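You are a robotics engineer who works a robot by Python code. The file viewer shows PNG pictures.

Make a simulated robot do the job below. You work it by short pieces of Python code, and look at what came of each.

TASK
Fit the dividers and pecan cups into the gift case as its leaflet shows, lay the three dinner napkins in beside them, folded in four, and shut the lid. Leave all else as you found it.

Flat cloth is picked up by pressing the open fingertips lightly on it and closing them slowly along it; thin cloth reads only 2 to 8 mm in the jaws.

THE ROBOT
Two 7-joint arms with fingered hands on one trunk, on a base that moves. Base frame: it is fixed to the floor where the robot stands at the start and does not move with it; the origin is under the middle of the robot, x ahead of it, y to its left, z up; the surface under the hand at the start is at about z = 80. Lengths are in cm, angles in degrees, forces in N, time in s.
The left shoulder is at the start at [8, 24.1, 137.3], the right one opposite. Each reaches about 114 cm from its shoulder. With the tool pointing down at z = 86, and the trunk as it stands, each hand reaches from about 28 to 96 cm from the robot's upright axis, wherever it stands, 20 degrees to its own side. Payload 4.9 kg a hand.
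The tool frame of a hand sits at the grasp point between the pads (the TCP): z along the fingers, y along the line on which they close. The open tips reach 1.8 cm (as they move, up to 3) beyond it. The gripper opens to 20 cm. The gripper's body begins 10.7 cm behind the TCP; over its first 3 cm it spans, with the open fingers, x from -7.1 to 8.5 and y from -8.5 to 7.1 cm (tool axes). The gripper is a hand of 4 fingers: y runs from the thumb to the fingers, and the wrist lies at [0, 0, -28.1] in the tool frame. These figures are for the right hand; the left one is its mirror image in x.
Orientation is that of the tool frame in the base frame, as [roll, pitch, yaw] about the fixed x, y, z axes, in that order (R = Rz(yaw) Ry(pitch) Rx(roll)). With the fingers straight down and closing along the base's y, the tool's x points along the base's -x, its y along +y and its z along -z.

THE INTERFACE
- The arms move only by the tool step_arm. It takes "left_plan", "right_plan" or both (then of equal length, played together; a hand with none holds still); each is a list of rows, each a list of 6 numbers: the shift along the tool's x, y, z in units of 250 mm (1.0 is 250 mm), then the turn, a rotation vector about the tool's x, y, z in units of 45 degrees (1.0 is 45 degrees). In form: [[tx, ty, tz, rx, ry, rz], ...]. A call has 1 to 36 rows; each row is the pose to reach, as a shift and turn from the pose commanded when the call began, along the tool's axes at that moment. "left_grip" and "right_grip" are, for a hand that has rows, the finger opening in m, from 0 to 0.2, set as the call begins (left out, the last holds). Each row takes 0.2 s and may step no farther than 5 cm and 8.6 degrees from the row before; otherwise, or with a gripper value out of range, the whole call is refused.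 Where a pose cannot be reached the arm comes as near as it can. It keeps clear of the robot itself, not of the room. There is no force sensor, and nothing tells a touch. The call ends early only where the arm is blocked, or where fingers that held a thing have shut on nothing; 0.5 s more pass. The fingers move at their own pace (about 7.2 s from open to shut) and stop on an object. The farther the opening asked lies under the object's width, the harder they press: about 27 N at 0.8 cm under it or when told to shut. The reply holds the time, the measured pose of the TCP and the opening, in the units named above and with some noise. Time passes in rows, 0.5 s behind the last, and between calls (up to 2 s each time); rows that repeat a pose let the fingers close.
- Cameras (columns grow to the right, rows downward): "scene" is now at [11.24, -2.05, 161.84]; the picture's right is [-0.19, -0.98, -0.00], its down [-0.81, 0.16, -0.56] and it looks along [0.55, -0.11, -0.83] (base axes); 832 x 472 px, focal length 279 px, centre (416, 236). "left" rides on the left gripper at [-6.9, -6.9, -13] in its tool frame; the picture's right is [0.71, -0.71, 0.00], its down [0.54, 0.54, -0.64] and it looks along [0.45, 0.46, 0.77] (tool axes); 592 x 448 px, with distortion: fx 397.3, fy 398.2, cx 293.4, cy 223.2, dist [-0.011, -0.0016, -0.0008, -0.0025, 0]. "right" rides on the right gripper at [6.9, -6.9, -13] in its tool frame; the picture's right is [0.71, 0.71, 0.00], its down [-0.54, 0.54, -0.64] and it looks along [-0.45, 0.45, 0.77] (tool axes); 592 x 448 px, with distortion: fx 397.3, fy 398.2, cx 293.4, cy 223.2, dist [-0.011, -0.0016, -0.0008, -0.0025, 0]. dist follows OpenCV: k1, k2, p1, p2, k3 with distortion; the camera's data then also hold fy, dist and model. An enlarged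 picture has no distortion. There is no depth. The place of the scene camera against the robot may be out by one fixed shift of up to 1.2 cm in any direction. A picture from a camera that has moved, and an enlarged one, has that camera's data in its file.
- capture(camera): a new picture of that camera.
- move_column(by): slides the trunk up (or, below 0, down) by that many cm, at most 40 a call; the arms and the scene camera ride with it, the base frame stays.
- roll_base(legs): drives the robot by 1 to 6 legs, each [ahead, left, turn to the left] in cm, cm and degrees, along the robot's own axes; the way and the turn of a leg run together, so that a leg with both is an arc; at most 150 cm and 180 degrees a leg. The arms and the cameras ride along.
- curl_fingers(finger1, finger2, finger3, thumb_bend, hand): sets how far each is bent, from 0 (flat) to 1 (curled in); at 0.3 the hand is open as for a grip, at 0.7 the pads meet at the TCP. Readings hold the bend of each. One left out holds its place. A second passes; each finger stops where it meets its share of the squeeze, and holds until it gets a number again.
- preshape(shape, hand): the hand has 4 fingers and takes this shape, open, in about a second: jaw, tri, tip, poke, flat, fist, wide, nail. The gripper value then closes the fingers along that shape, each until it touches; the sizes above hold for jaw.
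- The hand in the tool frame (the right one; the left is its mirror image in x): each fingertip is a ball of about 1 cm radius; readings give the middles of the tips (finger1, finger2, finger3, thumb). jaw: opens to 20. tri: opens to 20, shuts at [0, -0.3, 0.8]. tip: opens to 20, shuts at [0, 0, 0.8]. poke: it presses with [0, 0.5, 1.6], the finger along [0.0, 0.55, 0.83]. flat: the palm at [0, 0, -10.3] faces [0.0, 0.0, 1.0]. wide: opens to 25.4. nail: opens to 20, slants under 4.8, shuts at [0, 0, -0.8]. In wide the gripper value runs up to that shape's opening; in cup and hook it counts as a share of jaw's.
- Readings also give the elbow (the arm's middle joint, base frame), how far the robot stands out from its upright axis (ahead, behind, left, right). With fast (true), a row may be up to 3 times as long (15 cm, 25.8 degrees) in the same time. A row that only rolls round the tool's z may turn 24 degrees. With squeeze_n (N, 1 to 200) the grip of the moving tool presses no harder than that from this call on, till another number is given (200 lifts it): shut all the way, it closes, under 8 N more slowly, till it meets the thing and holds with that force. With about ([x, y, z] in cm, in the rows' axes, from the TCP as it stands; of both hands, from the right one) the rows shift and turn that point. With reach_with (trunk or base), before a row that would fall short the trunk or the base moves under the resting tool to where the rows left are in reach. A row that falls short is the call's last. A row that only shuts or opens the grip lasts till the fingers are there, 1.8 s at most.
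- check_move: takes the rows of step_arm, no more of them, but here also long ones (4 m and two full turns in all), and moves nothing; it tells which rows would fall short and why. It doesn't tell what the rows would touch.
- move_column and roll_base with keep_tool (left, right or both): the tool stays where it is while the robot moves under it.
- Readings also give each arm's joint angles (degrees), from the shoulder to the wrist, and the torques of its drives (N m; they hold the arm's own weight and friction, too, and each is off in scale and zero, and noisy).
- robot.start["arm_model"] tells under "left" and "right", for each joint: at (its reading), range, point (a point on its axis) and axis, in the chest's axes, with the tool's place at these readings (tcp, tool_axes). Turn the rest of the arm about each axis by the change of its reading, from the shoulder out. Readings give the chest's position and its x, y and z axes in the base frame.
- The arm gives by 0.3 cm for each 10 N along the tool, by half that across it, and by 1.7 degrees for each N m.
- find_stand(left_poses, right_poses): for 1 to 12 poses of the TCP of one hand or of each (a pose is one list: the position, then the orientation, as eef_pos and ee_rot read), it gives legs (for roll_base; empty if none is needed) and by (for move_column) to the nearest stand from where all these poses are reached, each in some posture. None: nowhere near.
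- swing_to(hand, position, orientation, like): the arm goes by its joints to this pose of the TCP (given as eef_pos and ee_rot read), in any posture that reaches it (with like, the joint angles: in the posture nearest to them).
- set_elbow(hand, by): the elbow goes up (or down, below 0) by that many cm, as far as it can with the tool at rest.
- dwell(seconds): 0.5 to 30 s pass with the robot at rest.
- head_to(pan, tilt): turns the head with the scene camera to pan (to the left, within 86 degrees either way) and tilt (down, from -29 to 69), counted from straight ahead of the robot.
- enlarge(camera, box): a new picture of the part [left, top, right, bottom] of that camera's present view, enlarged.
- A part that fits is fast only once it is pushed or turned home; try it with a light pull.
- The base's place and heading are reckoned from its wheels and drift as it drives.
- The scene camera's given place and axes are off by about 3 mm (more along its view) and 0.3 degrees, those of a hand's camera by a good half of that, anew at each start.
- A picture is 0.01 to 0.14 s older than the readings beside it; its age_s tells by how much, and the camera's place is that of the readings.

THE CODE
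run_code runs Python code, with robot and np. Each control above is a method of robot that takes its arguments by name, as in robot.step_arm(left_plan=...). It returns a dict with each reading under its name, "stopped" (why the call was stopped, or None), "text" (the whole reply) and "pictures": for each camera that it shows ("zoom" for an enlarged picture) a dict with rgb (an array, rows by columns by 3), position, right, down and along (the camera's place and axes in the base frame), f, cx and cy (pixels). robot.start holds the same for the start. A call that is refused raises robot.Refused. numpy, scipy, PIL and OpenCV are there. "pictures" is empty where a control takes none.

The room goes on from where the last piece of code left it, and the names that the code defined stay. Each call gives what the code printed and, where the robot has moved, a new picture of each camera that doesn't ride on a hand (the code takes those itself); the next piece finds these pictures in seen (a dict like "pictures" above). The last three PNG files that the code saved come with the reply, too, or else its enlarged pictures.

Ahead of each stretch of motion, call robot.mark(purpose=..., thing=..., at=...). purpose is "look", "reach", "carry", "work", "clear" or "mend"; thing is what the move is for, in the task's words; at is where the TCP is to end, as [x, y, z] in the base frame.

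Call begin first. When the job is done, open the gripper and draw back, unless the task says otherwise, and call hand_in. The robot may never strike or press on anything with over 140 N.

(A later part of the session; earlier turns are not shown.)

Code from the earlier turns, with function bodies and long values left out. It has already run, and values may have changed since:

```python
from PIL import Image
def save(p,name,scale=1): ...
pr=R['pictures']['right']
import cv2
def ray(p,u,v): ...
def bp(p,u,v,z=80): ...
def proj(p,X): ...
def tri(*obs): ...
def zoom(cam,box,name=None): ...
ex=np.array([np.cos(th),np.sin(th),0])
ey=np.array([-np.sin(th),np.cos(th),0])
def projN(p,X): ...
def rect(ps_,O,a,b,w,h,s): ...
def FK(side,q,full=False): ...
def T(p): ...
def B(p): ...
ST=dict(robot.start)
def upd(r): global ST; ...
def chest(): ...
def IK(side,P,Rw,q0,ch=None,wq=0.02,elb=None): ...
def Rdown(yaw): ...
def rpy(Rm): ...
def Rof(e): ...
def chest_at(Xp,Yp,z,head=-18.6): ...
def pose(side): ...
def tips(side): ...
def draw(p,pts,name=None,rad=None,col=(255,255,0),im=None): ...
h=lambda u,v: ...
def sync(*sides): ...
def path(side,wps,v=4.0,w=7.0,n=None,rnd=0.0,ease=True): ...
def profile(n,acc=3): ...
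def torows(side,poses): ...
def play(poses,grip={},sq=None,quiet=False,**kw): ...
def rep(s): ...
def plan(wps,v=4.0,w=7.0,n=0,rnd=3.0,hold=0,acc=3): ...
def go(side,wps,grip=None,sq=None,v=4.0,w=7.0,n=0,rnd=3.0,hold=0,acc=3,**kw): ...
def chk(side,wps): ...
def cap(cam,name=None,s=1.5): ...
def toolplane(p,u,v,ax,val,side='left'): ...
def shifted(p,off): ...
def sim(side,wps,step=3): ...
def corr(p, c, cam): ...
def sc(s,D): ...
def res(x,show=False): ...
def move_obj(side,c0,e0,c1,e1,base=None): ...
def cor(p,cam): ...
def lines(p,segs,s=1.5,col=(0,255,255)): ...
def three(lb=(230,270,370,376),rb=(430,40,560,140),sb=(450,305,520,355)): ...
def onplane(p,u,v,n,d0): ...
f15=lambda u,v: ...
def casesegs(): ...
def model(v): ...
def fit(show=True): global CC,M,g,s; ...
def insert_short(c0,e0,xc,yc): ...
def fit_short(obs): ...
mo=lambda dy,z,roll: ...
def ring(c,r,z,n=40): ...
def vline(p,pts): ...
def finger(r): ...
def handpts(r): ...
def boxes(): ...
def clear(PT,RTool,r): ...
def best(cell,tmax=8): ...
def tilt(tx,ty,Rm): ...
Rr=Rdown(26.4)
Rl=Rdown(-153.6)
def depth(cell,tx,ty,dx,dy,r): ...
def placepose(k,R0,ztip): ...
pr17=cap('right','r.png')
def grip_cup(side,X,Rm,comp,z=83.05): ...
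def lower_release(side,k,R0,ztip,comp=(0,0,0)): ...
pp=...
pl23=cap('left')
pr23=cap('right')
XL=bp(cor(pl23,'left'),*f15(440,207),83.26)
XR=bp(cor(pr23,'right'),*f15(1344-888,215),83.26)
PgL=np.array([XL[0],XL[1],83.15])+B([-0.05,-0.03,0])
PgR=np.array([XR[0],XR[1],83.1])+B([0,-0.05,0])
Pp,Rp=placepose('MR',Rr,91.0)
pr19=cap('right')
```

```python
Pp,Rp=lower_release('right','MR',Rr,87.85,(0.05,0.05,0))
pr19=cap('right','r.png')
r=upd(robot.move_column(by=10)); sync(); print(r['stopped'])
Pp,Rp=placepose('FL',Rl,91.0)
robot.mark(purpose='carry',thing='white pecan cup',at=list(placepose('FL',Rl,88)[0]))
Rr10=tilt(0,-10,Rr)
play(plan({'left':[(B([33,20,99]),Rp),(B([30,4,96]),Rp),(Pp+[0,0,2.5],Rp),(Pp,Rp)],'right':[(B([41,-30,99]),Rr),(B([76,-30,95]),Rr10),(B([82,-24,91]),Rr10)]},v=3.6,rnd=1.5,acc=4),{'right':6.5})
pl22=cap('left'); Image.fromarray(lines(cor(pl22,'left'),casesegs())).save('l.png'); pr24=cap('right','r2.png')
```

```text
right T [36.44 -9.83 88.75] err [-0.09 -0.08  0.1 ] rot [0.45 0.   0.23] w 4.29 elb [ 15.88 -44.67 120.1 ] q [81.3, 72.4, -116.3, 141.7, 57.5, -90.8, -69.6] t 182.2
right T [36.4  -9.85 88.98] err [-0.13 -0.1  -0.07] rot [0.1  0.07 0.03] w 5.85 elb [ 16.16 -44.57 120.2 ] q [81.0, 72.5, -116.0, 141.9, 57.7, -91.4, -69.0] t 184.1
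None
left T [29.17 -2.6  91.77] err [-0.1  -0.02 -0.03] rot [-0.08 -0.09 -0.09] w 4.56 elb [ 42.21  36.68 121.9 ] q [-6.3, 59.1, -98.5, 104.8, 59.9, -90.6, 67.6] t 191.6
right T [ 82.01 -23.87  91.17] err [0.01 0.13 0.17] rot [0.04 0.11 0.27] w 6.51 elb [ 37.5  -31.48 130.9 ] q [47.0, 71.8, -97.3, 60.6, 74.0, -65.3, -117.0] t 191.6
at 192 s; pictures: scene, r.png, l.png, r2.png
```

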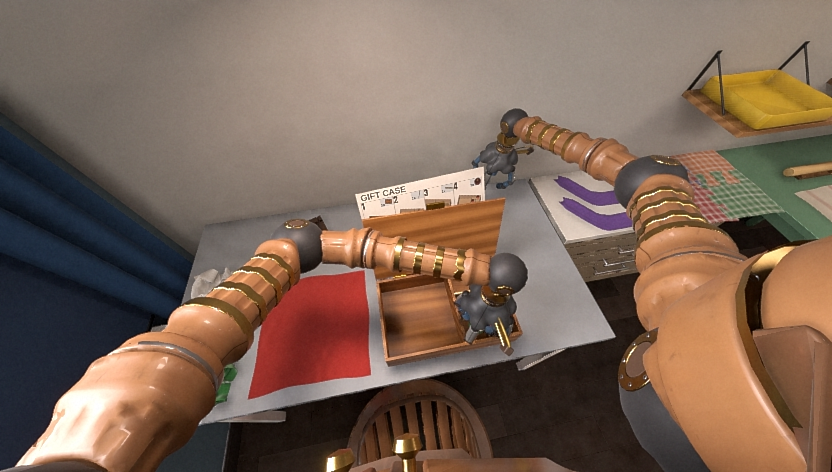

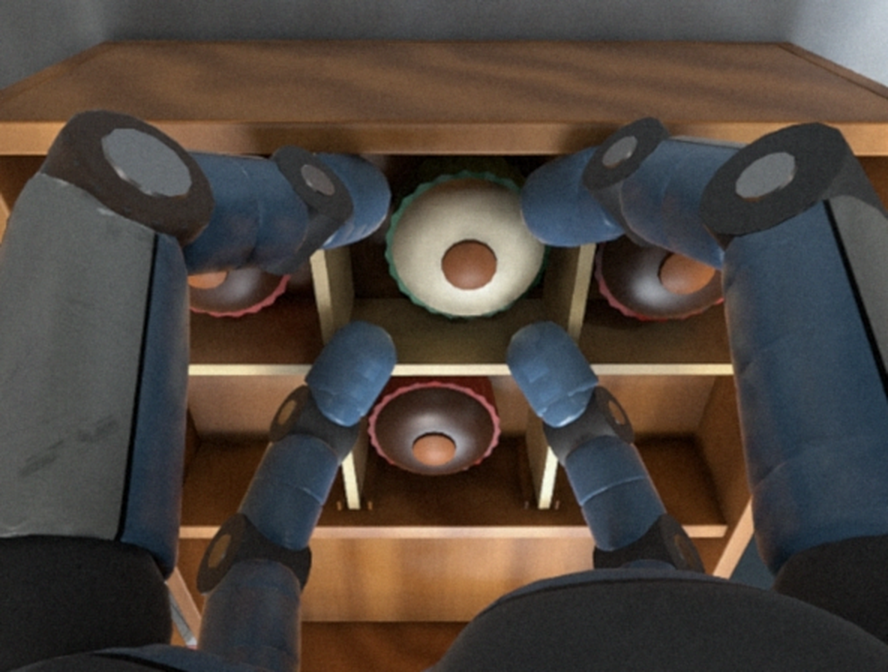

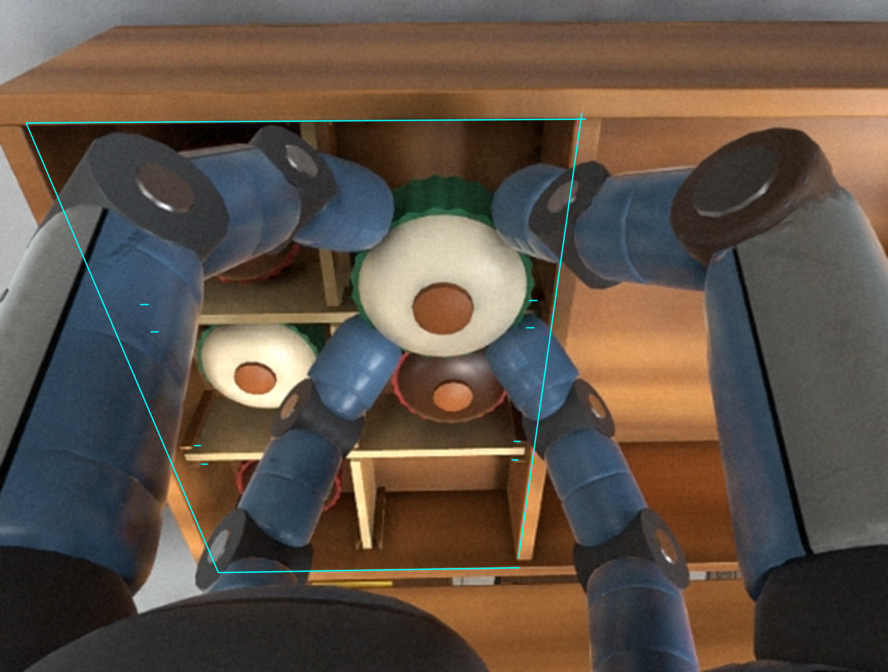

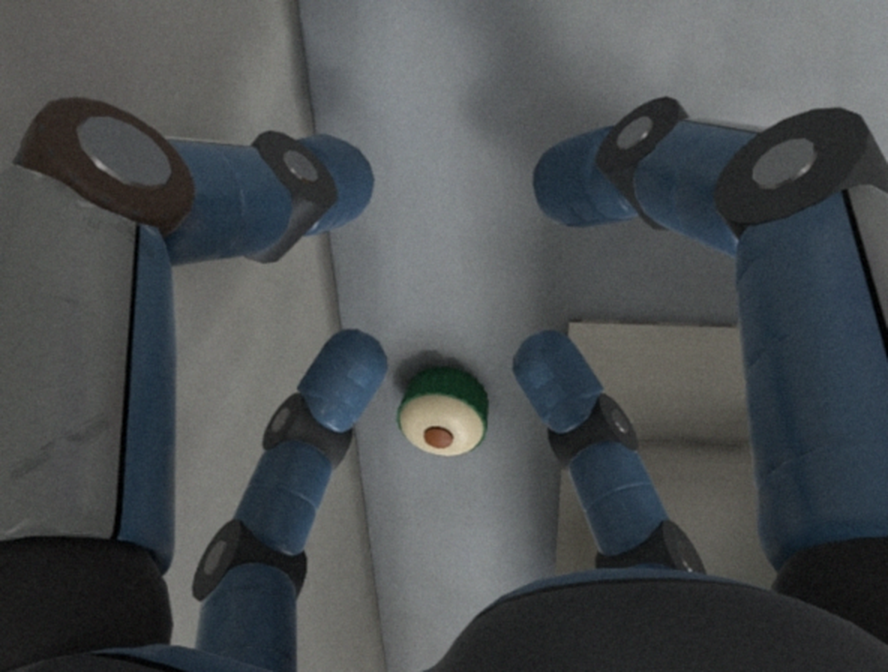

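```python
Pp,Rp=lower_release('left','FL',Rl,87.95,(0.05,0.0,0.1))
pl22=cap('left','l.png')
q1_=cor(pr17,'right'); q2_=cor(pr,'right')
C0=bp(q1_,*f15(492,505),80.4); print('prop foot',T(C0),T(bp(q2_,*f15(505,265),80.4)))
print('edge on plane Y',T(onplane(q1_,*f15(518,582),ey,C0@ey)),T(onplane(q2_,*f15(550,335),ey,C0@ey+0.0)))
def pl_(p,a,b):
    o,d1=ray(p,*a); _,d2=ray(p,*b); return np.cross(d1,d2)
d=np.cross(pl_(q1_,f15(492,505),f15(518,582)),pl_(q2_,f15(505,265),f15(550,335))); print(T(d/np.linalg.norm(d)))
W2=bp(cor(pr24,'right'),*f15(438,437),83.26); print(T(W2))
Rr10=tilt(0,-10,Rr)
sim('right',[(B([82.6,-8.7,89]),Rr10),(B([83.7,-8.7,82.8]),Rr10)],2)
```

```text
left T [29.29 -2.66 88.9 ] err [-0.04 -0.08  0.05] rot [-0.01 -0.02 -0.1 ] w 4.56 elb [ 41.41  36.83 120.6 ] q [-6.3, 57.3, -99.9, 102.3, 57.9, -88.6, 66.1] t 192.7
left T [29.27 -2.69 89.32] err [-0.06 -0.11  0.07] rot [-0.22 -0.09  0.01] w 5.7 elb [ 41.51  36.87 120.7 ] q [-6.1, 57.4, -99.7, 102.8, 57.9, -88.9, 66.3] t 194.6
prop foot [75.62 -7.07 80.4 ] [75.55 -8.16 80.4 ]
edge on plane Y [74.56 -7.07 85.04] [73.06 -7.07 90.56]
[ 0.23 -0.03 -0.97]
[83.71 -8.61 83.26]
0 [ 82.02 -23.4   90.92] [  46.   71.  -97.   59.   74.  -65. -117.] 0.0 elb [ 38.1  -30.7  130.52]
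2 [ 82.21 -18.62  90.3 ] [  44.   71.  -98.   61.   72.  -65. -112.] 0.0 elb [ 39.12 -29.19 130.12]
4 [ 82.53 -11.72  89.11] [  39.   70.  -98.   62.   70.  -65. -106.] 0.0 elb [ 40.89 -26.18 129.39]
6 [83.3  -8.84 85.06] [  34.   67.  -98.   55.   70.  -62. -107.] 0.0 elb [ 42.09 -22.44 127.39]
8 [83.7 -8.7 82.8] [  31.   66.  -98.   50.   70.  -60. -109.] 0.0 elb [ 42.42 -20.67 126.32]
at 195 s; pictures: scene, l.png
```

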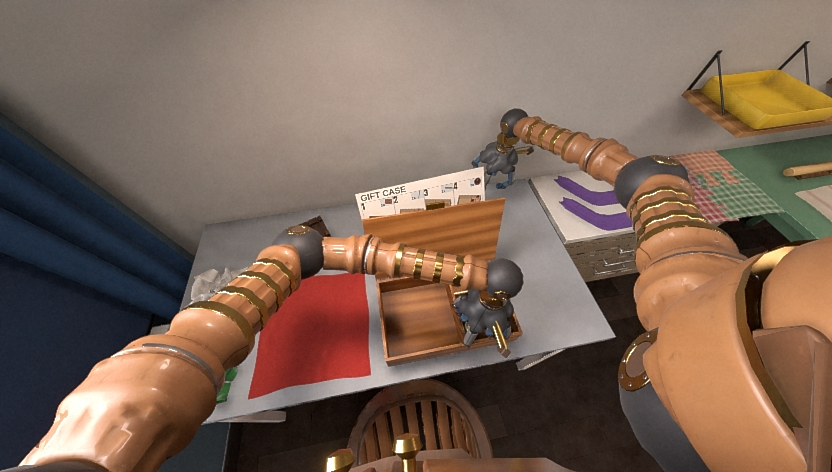

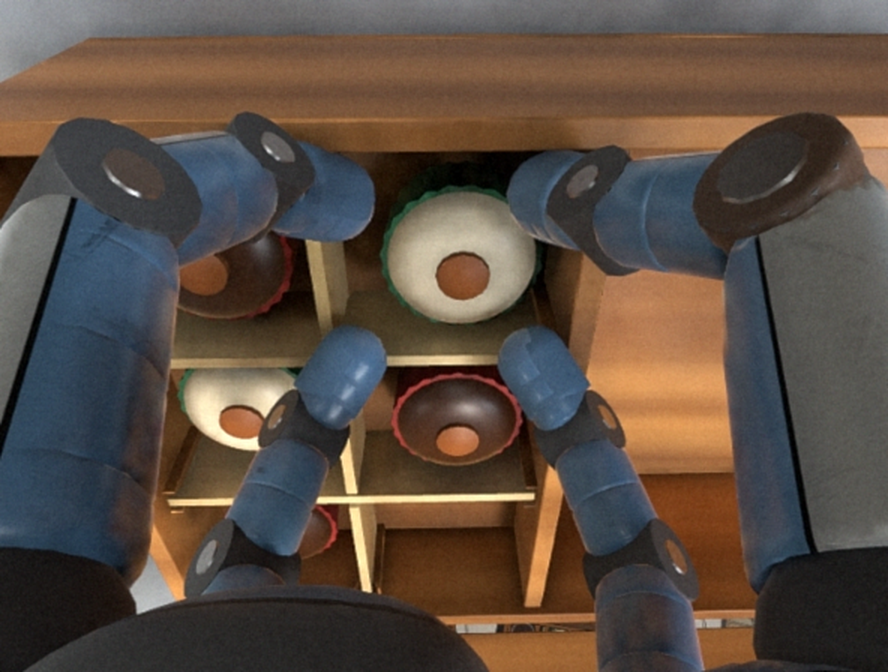

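```python
go('left',[(Pp+[0,0,3],Rp)],v=1.5,acc=1,quiet=True)
Rr8=tilt(0,-8,Rr)
robot.mark(purpose='reach',thing='white pecan cup',at=list(B([83.6,-8.6,82.9])))
play(plan({'left':[(Pp+B([1,4,8]),Rp),(B([38,44,100]),Rl)],'right':[(B([83.0,-21,86.8]),Rr8),(B([83.1,-8.7,86.5]),Rr8)]},v=3.5,rnd=1.5,acc=4))
pr24=cap('right','r.png'); z=zoom('scene',(400,110,600,260),'z1.png')
```

```text
left T [38.04 43.93 99.95] err [ 0.04 -0.07 -0.05] rot [ 0.   0.  -0.2] w 5.64 elb [ 26.23  82.9  136.6 ] q [65.0, 81.0, -116.5, 140.6, 63.2, -80.9, 34.0] t 200.7
right T [83.07 -8.48 86.66] err [-0.03  0.22  0.16] rot [ 0.16 -0.05  0.03] w 6.51 elb [ 42.12 -22.96 128.4 ] q [34.0, 68.3, -97.5, 57.0, 71.1, -64.9, -106.1] t 200.7
at 201 s; pictures: scene, r.png, z1.png
```

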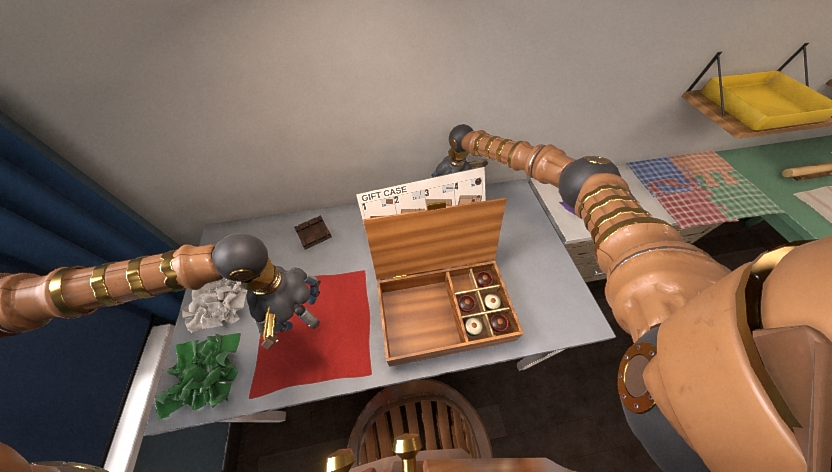

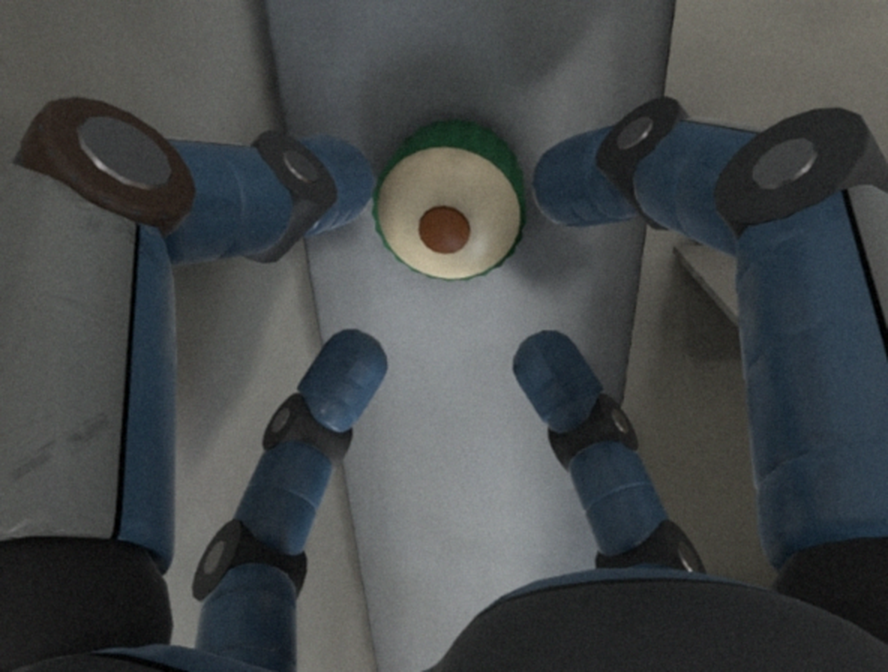

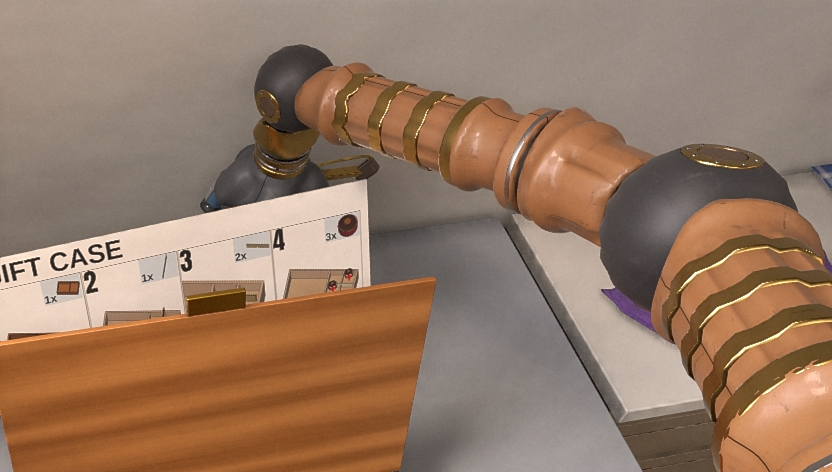

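```python
X=bp(cor(pr24,'right'),*f15(444,230),83.26); print(T(X))
Pg=np.array([X[0],X[1],82.0])-Rr8@[0,0,0.8]+B([0.02,-0.15,0])
go('right',[(Pg+B([-0.1,0,2]),Rr8),(Pg,Rr8)],v=1.5,rnd=0.5,acc=2)
go('right',[(Pg,None)],grip=0,sq=8,n=3); print(ST['right_fingertips'])
assert 4.2<ST['right_gripper_width']<5.3
Pp,Rp=placepose('BL',Rr,91.0)
robot.mark(purpose='carry',thing='white pecan cup',at=list(placepose('BL',Rr,88)[0]))
go('right',[(Pg+B([-0.3,0,3]),Rr8),(B([83,-27,87]),Rr8),(B([66,-31,94]),Rp),(B([41,-27,96]),Rp),(B([41.5,-10,95.5]),Rp),(Pp+[0,0,2.5],Rp),(Pp,Rp)],v=3.6,rnd=1.0,acc=4)
pr19=cap('right'); Image.fromarray(lines(cor(pr19,'right'),casesegs())).save('r.png')
```

```text
[83.71 -8.66 83.26]
right T [83.6  -8.55 82.98] err [-0.01  0.26  0.19] rot [ 0.16 -0.05  0.03] w 6.51 elb [ 42.43 -20.43 126.5 ] q [30.7, 65.5, -96.4, 49.6, 71.0, -62.1, -109.9] t 202.1
right T [83.63 -8.6  82.94] err [0.02 0.21 0.15] rot [ 0.16 -0.05  0.03] w 4.53 elb [ 42.43 -20.43 126.5 ] q [30.7, 65.5, -96.4, 49.5, 71.0, -62.1, -109.9] t 203.9
[[3.33, -0.01, 0.75], [0.06, 3.19, 0.81], [-3.13, 0.02, 0.83], [0.0, -3.17, 0.75]]
right T [43.63 -2.41 91.92] err [-0.1   0.17  0.12] rot [-0.07 -0.01 -0.11] w 4.56 elb [ 19.97 -38.97 121.9 ] q [73.6, 60.7, -117.6, 131.0, 45.4, -87.5, -69.7] t 210.2
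at 210 s; pictures: scene, r.png
```

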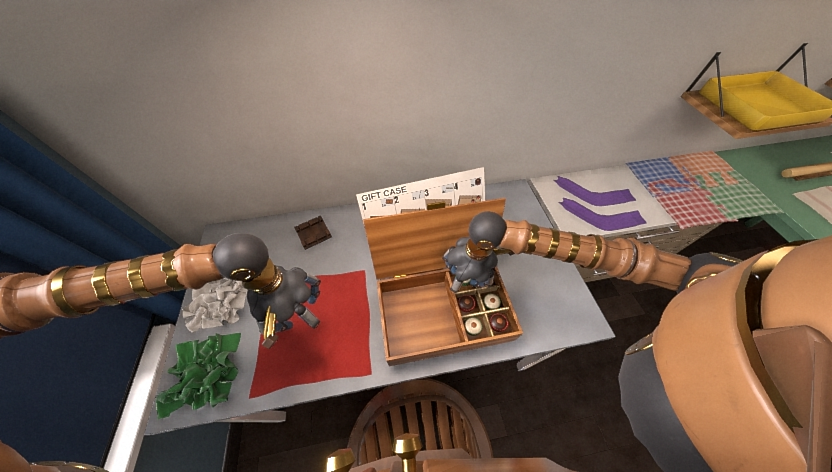

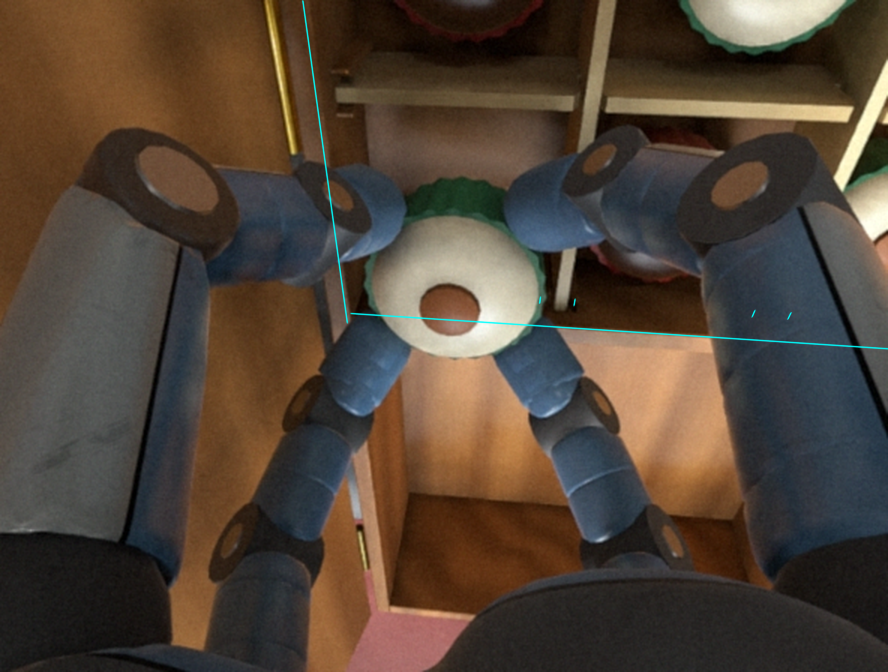

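```python
Pp,Rp=lower_release('right','BL',Rr,87.9,(0.0,-0.15,-0.05))
pr19=cap('right','r.png')
go('right',[(Pp+[0,0,3],Rp)],v=1.5,acc=1,quiet=True)
go('right',[(Pp+B([-3,0,8]),Rp),(B([38,-2,102]),Rr)],grip=4.0,v=3)
pr25=cap('right','r2.png')
```

```text
right T [43.69 -2.71 88.95] err [-0.05  0.02  0.3 ] rot [ 0.14  0.06 -0.09] w 4.56 elb [ 19.46 -38.71 121.2 ] q [74.2, 59.8, -120.4, 128.0, 43.2, -84.3, -70.9] t 211.7
right T [43.65 -2.68 89.22] err [-0.08  0.05  0.17] rot [-0.07 -0.01 -0.11] w 5.46 elb [ 19.5  -38.81 121.3 ] q [74.1, 60.0, -120.3, 128.4, 43.2, -84.6, -70.6] t 212.8
right T [ 37.87  -1.86 102.14] err [-0.13  0.14  0.14] rot [ 0.   -0.28 -0.  ] w 3.87 elb [ 22.85 -40.63 126.91] q [70.8, 67.1, -108.7, 142.8, 61.2, -97.4, -60.5] t 215.6
at 216 s; pictures: scene, r.png, r2.png
```

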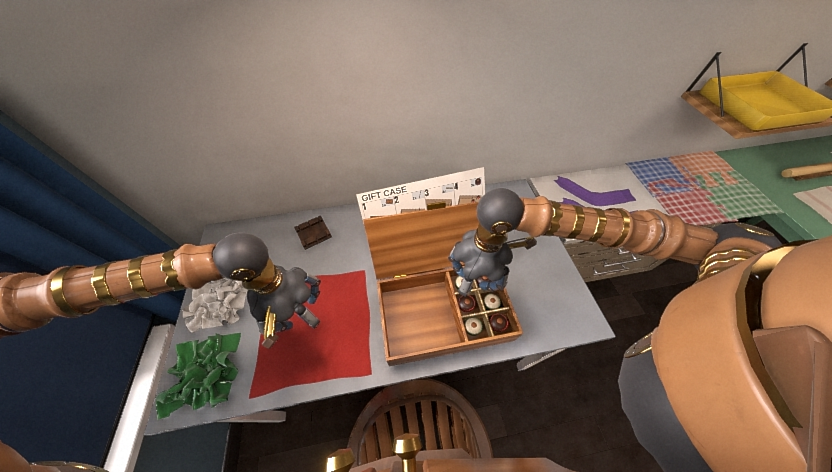

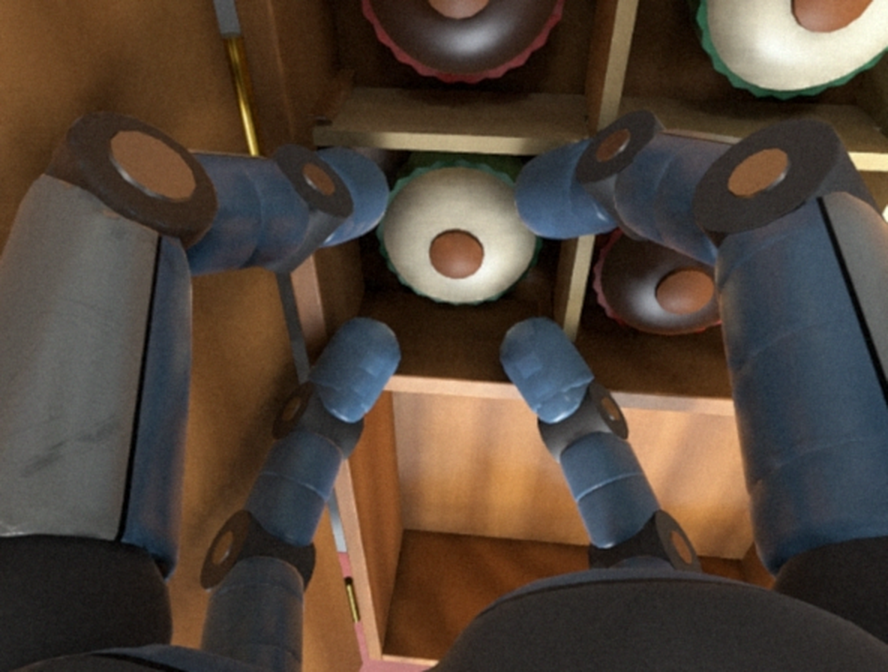

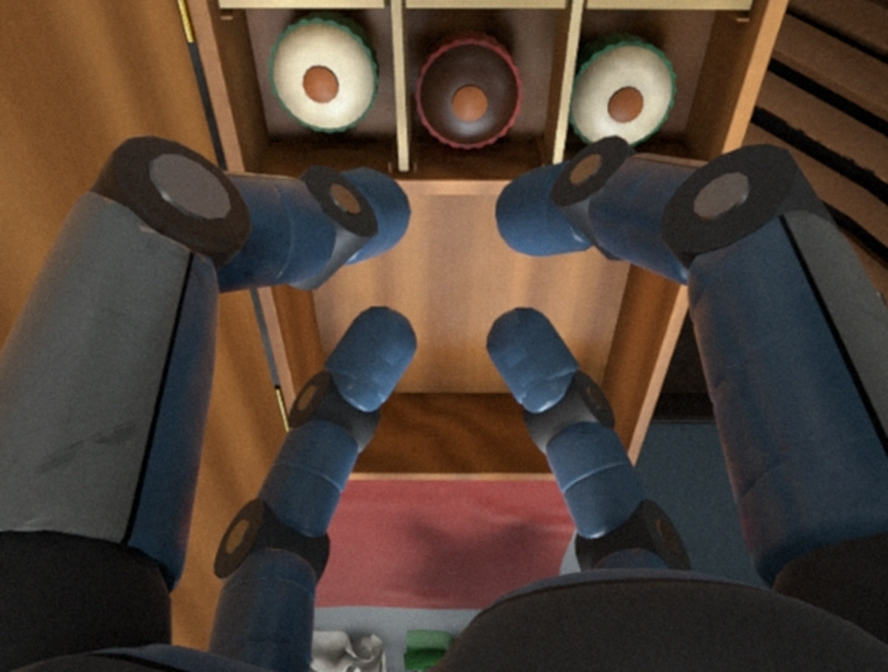

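```python
robot.mark(purpose='reach',thing='red napkin',at=list(B([26.5,60,82])))
r=upd(robot.move_column(by=10,keep_tool='both')); sync(); print(r['stopped']); rep('left'); rep('right')
def ortho(pics,x0=15,x1=70,y0=20,y1=92,z=80.3,s=14,name=None,grid=5,gain=1.0):
    im=rect(pics,B([x1,y1,z]),-ey,-ex,y1-y0,x1-x0,s)
    im=np.clip(im*gain,0,255).astype(np.uint8).copy()
    if grid:
        ov=im.copy()
        for x in range(int(np.ceil(x0/grid))*grid,int(x1)+1,grid):
            v=int((x1-x)*s); cv2.line(ov,(0,v),(im.shape[1],v),(255,255,255),1); cv2.putText(im,str(x),(2,v-2),0,0.45,(255,255,0),1,cv2.LINE_AA); cv2.putText(ov,str(x),(2,v-2),0,0.45,(255,255,0),1,cv2.LINE_AA)
        for y in range(int(np.ceil(y0/grid))*grid,int(y1)+1,grid):
            u=int((y1-y)*s); cv2.line(ov,(u,0),(u,im.shape[0]),(255,255,255),1); cv2.putText(im,str(y),(u+2,12),0,0.45,(255,255,0),1,cv2.LINE_AA); cv2.putText(ov,str(y),(u+2,12),0,0.45,(255,255,0),1,cv2.LINE_AA)
        im=cv2.addWeighted(im,0.75,ov,0.25,0)
    if name: Image.fromarray(im).save(name)
    return im
def szoom(x0,x1,y0,y1,z0=80,z1=None):
    p=cor(cap('scene'),'scene')
    uv=np.array([proj(p,B([x,y,z])) for x in (x0,x1) for y in (y0,y1) for z in (z0,z1 or z0)])
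    b=[max(0,uv[:,0].min()),max(0,uv[:,1].min()),min(832,uv[:,0].max()),min(472,uv[:,1].max())]
    return cor(zoom('scene',[int(v) for v in b]),'scene')
def smap(x0=15,x1=70,y0=20,y1=92,z=80.3,s=16,name='map.png',gain=1.0,n=2):
    xs=np.linspace(x0,x1,n+1); ys=np.linspace(y0,y1,n+1)
    pics=[cor(cap('scene'),'scene')]+[szoom(xs[i]-1,xs[i+1]+1,ys[j]-1,ys[j+1]+1,z) for i in range(n) for j in range(n)]
    ortho(pics,x0,x1,y0,y1,z,s,name,gain=gain); return pics
pics=smap()
```

```text
None
left T [38.02 43.9  99.96] err [0. 0. 0.] rot [0. 0. 0.] w 5.64 elb [ 25.76  81.47 141.  ] q [64.1, 74.6, -126.9, 132.0, 52.5, -75.4, 32.1] t 217.7
right T [ 37.92  -1.94 102.13] err [0. 0. 0.] rot [0. 0. 0.] w 3.87 elb [ 20.67 -39.79 133.5 ] q [72.8, 63.5, -121.0, 134.9, 49.9, -89.1, -64.5] t 217.7
at 218 s; pictures: scene, map.png
```

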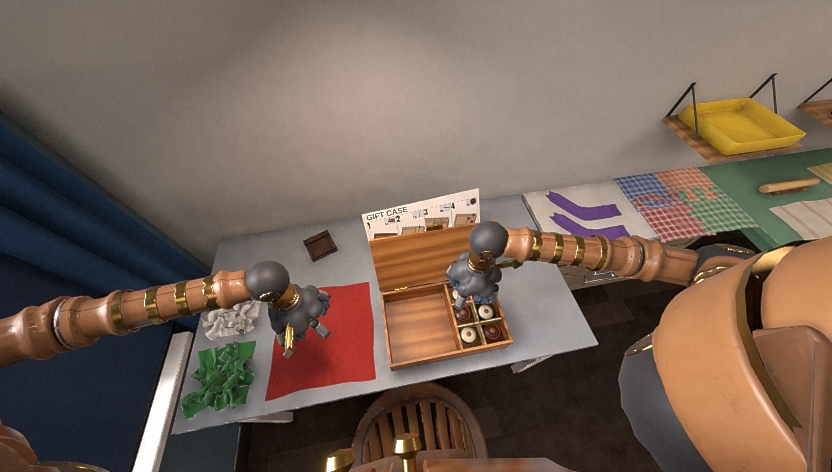

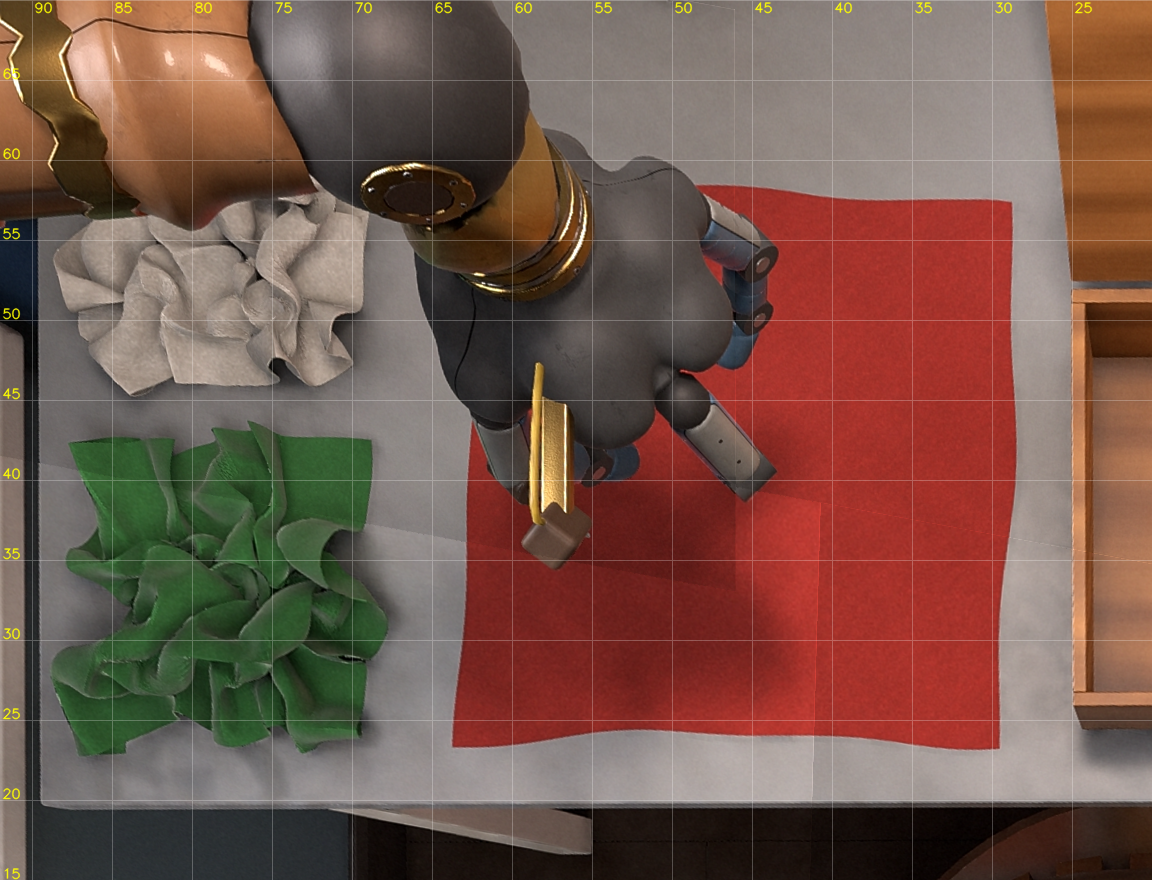

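```python
RL=Rdown(116.4); RR=Rdown(26.4)
robot.mark(purpose='reach',thing='red napkin',at=list(B([26.5,60.4,82])))
wl=[(B([26.5,60.4,92]),RL),(B([26.5,60.4,86]),RL)]; wr=[(B([31,22,99]),RR),(B([26.5,32.8,94]),RR),(B([26.5,32.8,86]),RR)]
chk('left',wl); chk('right',wr)
play(plan({'left':wl,'right':wr},rnd=2),{'left':5.0,'right':5.0})
def both(name='lr.png'):
    a=cap('left'); b=cap('right'); Image.fromarray(np.hstack([a['rgb'],b['rgb']])).resize((1776,672),Image.LANCZOS).save(name); return cor(a,'left'),cor(b,'right')
a,b=both()
```

```text
every row is in reach
left fingertips at the last pose, as now bent (base frame): [[42.6, 52.2, 85.1], [40.8, 47.1, 85.2], [46.1, 45.3, 85.2], [47.7, 50.5, 85.2]]
every row is in reach
right fingertips at the last pose, as now bent (base frame): [[32.8, 21.3, 85.1], [34.2, 25.3, 85.1], [38.1, 23.9, 85.1], [36.9, 19.9, 85.0]]
left T [26.4  60.41 86.01] err [-0.1   0.01  0.01] rot [-0.07  0.07  0.2 ] w 5.01 elb [  3.74  85.77 137.9 ] q [93.8, 71.5, -146.8, 122.0, 36.8, -59.7, -81.8] t 222.2
right T [26.41 32.82 85.87] err [-0.09  0.02 -0.13] rot [-0.07  0.07  0.  ] w 4.86 elb [ 28.36  -8.71 117.2 ] q [22.2, 33.4, -113.1, 105.2, 30.3, -90.6, -39.2] t 222.2
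at 222 s; pictures: scene, lr.png
```

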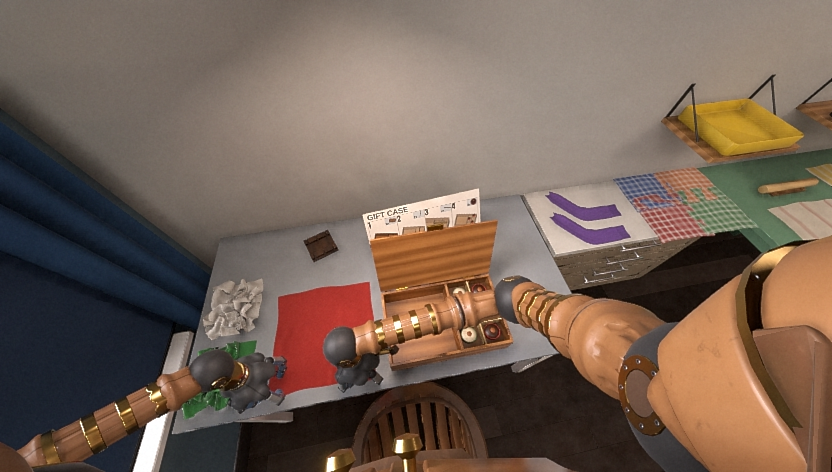

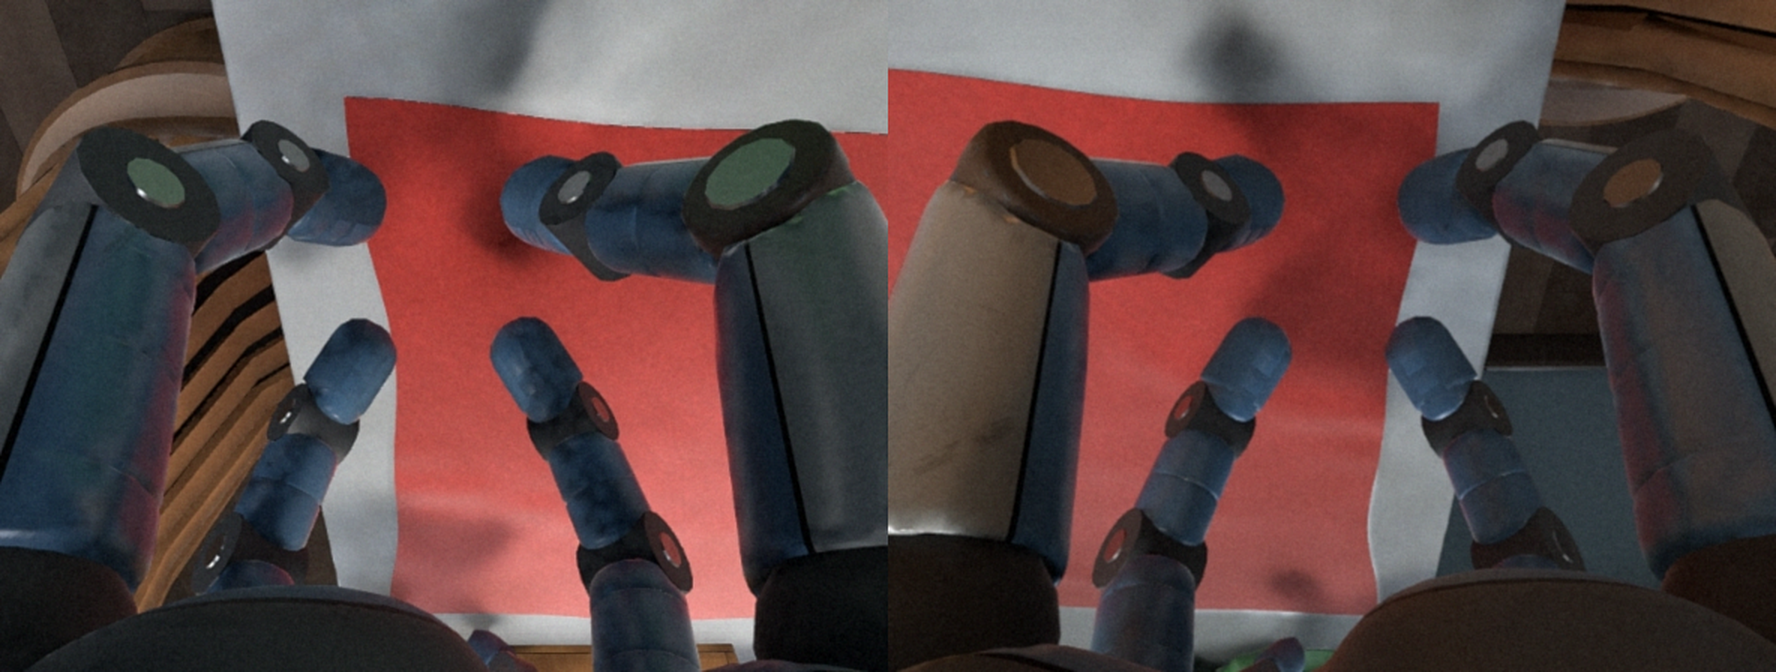

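```python
cl=bp(a,*f15(345,97),80.3); cr=bp(b,*f15(1439-888,103),80.3); print(T(cl),T(cr))
r=upd(robot.set_elbow(hand='left',by=-14)); rep('left')
def tq(): print('tq L',ST['left_joint torques'],'R',ST['right_joint torques'])
tq()
GL=cl+B([3.3,-3.3,0]); GR=cr+B([3.3,3.3,0]); GL[2]=GR[2]=82.0
play(plan({'left':[(GL+[0,0,1],RL),(GL,RL)],'right':[(GR+[0,0,1],RR),(GR,RR)]},v=1.0,rnd=0.3,acc=2)); tq()
print(ST['left_fingertips'],ST['right_fingertips'])
a,b=both()
```

```text
[23.46 64.06 80.3 ] [23.3  29.43 80.3 ]
left T [26.41 60.43 86.04] err [-0.09  0.03  0.04] rot [-0.07  0.07  0.2 ] w 5.01 elb [ -4.06  81.99 132.4 ] q [106.2, 63.3, -142.5, 121.9, 35.7, -68.7, -95.5] t 223.3
tq L [-1.4, 17.59, 6.75, 6.79, 0.39, -0.3, -0.05] R [0.29, 11.64, 7.91, 10.12, -0.23, 0.18, 0.02]
left T [26.64 60.78 81.99] err [-0.12  0.03 -0.01] rot [-0.07  0.07  0.2 ] w 5.01 elb [  2.    84.03 134.2 ] q [96.5, 66.3, -146.8, 116.0, 35.6, -59.2, -86.9] t 225.2
right T [26.57 32.72 82.01] err [-0.03 -0.01  0.01] rot [-0.21 -0.07  0.  ] w 4.89 elb [ 27.63  -8.43 116.7 ] q [22.1, 32.4, -114.4, 100.1, 29.1, -86.0, -40.3] t 225.2
tq L [-0.72, 18.91, 7.09, 5.84, 0.55, -0.15, 0.06] R [0.24, 10.99, 7.18, 9.45, -0.01, 0.14, -0.06]
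[[-3.42, -0.04, 0.82], [0.01, 3.46, 0.85], [3.4, -0.01, 0.75], [-0.01, -3.52, 0.77]] [[3.45, 0.01, 0.8], [-0.03, 3.4, 0.86], [-3.45, 0.0, 0.82], [0.04, -3.38, 0.76]]
at 225 s; pictures: scene, lr.png
```

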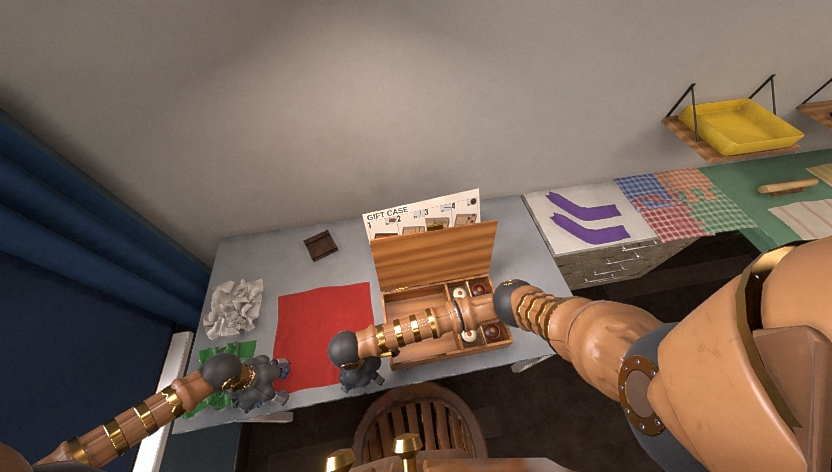

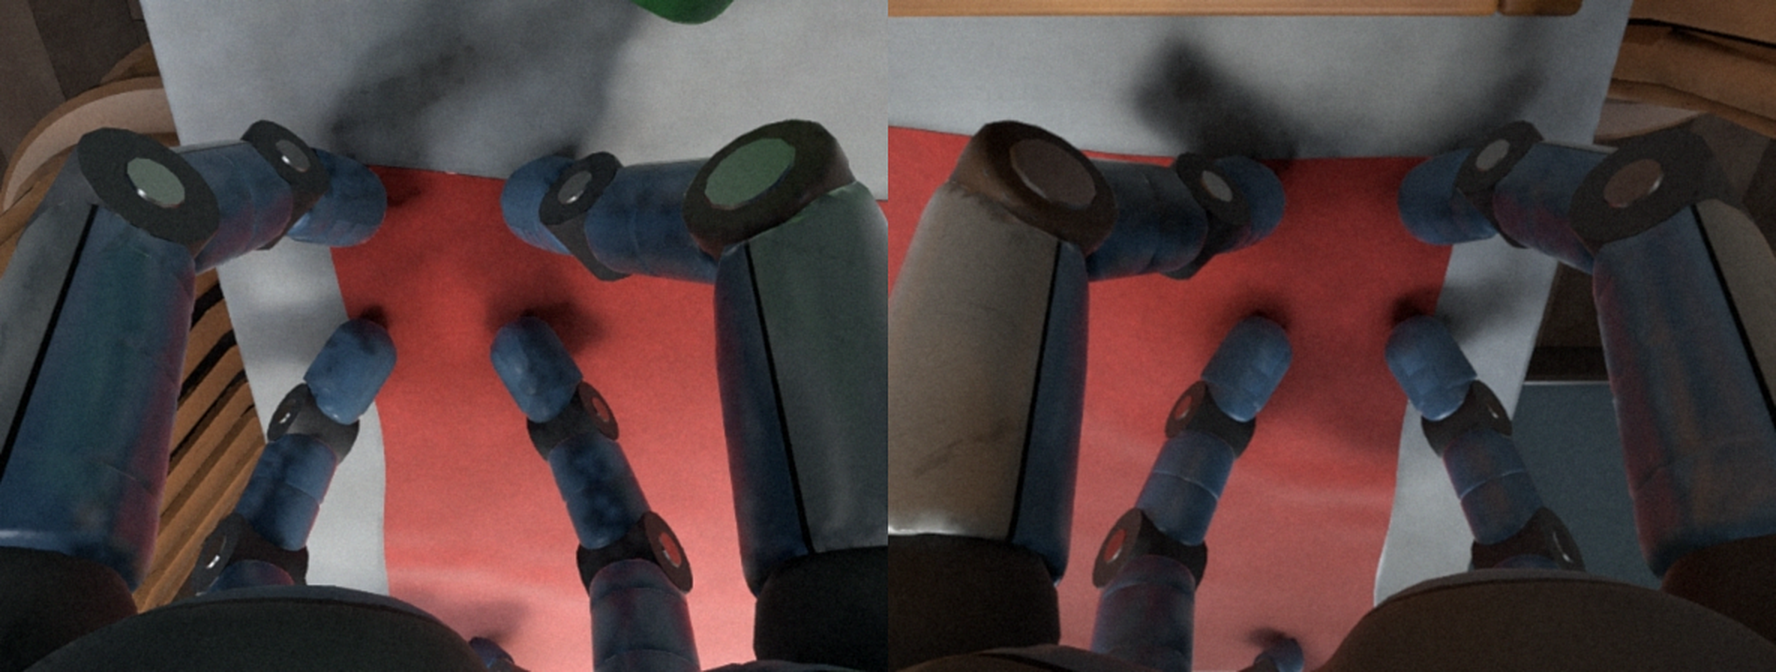

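```python
GL[2]=GR[2]=81.6
play(plan({'left':[(GL,RL)],'right':[(GR,RR)]},v=0.5,acc=1)); tq()
print(ST['left_fingertips'],ST['right_fingertips'])
chk('left',[(GL+B([0,-1.5,34]),RL),(GL+B([22,-1.5,12]),RL)]); chk('right',[(GR+B([0,1.5,34]),RR),(GR+B([22,1.5,12]),RR)])
sim('left',[(GL+B([0,-1.5,34]),RL),(GL+B([22,-1.5,12]),RL)]); sim('right',[(GR+B([0,1.5,34]),RR),(GR+B([22,1.5,12]),RR)])
```

```text
left T [26.68 60.81 81.89] err [-0.08  0.05  0.29] rot [ 0.14 -0.14  0.2 ] w 5.07 elb [  1.78  83.74 134.  ] q [96.8, 65.8, -146.7, 115.7, 35.2, -59.5, -87.2] t 226.1
right T [26.56 32.75 81.95] err [-0.04  0.02  0.35] rot [-0.07 -0.21 -0.  ] w 5.1 elb [ 27.6   -8.33 116.7 ] q [22.0, 32.3, -114.4, 99.8, 28.9, -85.7, -40.3] t 226.1
tq L [-0.17, 17.86, 3.82, 4.49, 0.73, 0.12, -0.02] R [0.2, 9.13, 4.41, 6.22, -0.01, 0.56, -0.12]
[[-3.42, -0.04, 0.82], [0.01, 3.46, 0.85], [3.4, -0.01, 0.75], [0.0, -3.38, 0.75]] [[3.45, 0.01, 0.8], [-0.03, 3.4, 0.86], [-3.45, 0.0, 0.82], [-0.05, -3.48, 0.77]]
left hand would fall short: row 9, 10, 11 (row 9: joint 4 at its end (1 is at the shoulder); short by 1.9 cm and 0.0 degrees; another posture of the arm reaches the last pose; with reach_with the robot looks for a place from which the rows are in reach)
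left fingertips at the last pose, as now bent (base frame): [[63.6, 43.7, 92.8], [62.0, 39.2, 92.8], [66.6, 37.6, 92.8], [68.1, 42.2, 92.8]]
every row is in reach
right fingertips at the last pose, as now bent (base frame): [[53.8, 15.4, 92.7], [55.4, 20.0, 92.7], [60.1, 18.5, 92.7], [58.5, 13.8, 92.7]]
0 [26.76 60.73 82.24] [  96.   66. -146.  116.   36.  -60.  -87.] 0.0 elb [  1.98  84.44 133.66]
3 [26.76 60.33 91.17] [  97.   72. -142.  128.   40.  -67.  -85.] 0.0 elb [  1.2   86.71 138.53]
6 [ 26.76  59.83 102.66] [  98.   81. -133.  141.   49.  -73.  -82.] 0.0 elb [  0.84  88.8  145.22]
9 [ 27.19  59.35 113.11] [  66.  122. -147.  147.   60.  -33.  -57.] 1.69 elb [ 22.28  80.8  176.11]
12 [ 33.86  59.26 108.5 ] [  60.  116. -147.  140.   59.  -35.  -54.] 0.0 elb [ 26.98  80.5  171.54]
15 [ 41.99  59.26 100.37] [  54.  104. -147.  123.   66.  -36.  -62.] 0.0 elb [ 31.87  79.92 162.97]
18 [48.31 59.26 94.05] [  49.   96. -147.  109.   73.  -35.  -70.] 0.0 elb [ 35.05  78.03 156.66]
19 [48.76 59.26 93.6 ] [  49.   96. -147.  108.   73.  -35.  -71.] 0.0 elb [ 35.17  77.93 156.14]
0 [26.6  32.76 82.24] [  23.   33. -115.  100.   30.  -86.  -41.] 0.0 elb [ 27.57  -8.15 117.1 ]
3 [26.6  33.15 91.17] [  22.   35. -110.  111.   33.  -96.  -38.] 0.0 elb [ 29.27  -8.23 118.16]
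6 [ 26.6   33.66 102.66] [  16.   37.  -98.  122.   40. -110.  -34.] 0.0 elb [ 31.73  -5.97 119.61]
9 [ 27.02  34.14 113.11] [   7.   48.  -88.  128.   55. -115.  -22.] 0.0 elb [ 38.69  -2.61 125.87]
12 [ 33.69  34.23 108.5 ] [  12.   49.  -91.  119.   53. -108.  -33.] 0.0 elb [ 39.14  -5.64 126.51]
15 [ 41.82  34.23 100.37] [ 14.  49. -94. 105.  50. -97. -45.] 0.0 elb [ 38.87  -7.09 126.36]
18 [48.14 34.23 94.05] [ 13.  49. -93.  91.  49. -88. -54.] 0.0 elb [ 38.92  -6.   126.28]
19 [48.6  34.23 93.6 ] [ 12.  49. -93.  90.  49. -87. -54.] 0.0 elb [ 38.93  -5.84 126.28]
at 226 s; pictures: scene
```

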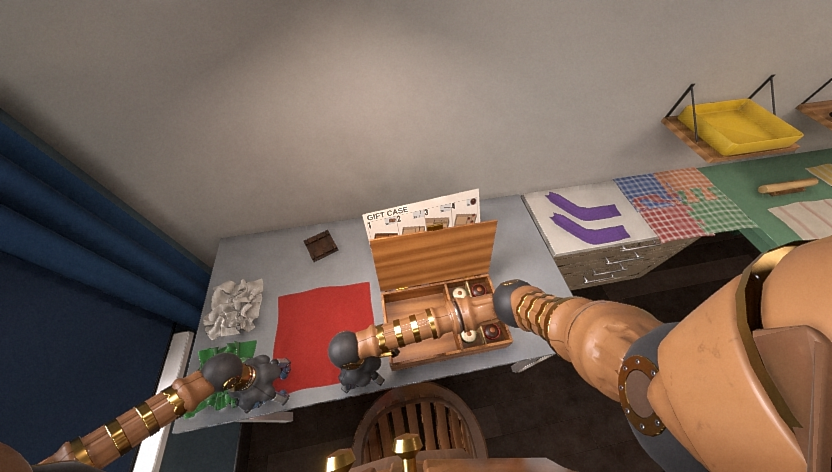

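```python
GL2=GL+B([0,-1.5,0.08]); GR2=GR+B([0,1.5,0.12])
pp={'left':[(GL+(GL2-GL)*min(1,(i+1)/8),RL) for i in range(10)],'right':[(GR+(GR2-GR)*min(1,(i+1)/8),RR) for i in range(10)]}
play(pp,{'left':0,'right':0},sq=20); tq()
print(ST['left_fingertips'],ST['right_fingertips'])
a,b=both(); z=szoom(18,40,24,70,80,90); save(z,'z1.png',1.5)
```

```text
left T [26.83 59.34 82.13] err [0.06 0.08 0.45] rot [ 0.14 -0.28  0.2 ] w 0.0 elb [  1.82  83.33 133.09] q [96.9, 64.7, -146.6, 116.8, 34.1, -61.2, -86.3] t 228.6
right T [26.49 34.21 82.1 ] err [-0.1  -0.02  0.38] rot [-0.07  0.07  0.  ] w 0.06 elb [ 27.44  -6.91 116.5 ] q [18.8, 31.4, -111.2, 98.3, 29.1, -86.4, -40.7] t 228.6
tq L [0.13, 16.69, 3.17, 3.57, 0.78, -0.07, 0.04] R [0.13, 10.55, 6.12, 6.23, -0.39, 0.67, -0.12]
[[-1.23, 0.02, 0.77], [-0.09, 1.35, 1.06], [1.1, 0.11, 0.96], [0.0, -0.72, 1.02]] [[0.87, 0.0, 0.82], [0.08, 1.09, 0.81], [-1.38, 0.11, 0.84], [0.0, -1.23, 0.84]]
at 230 s; pictures: scene, lr.png, z1.png
```

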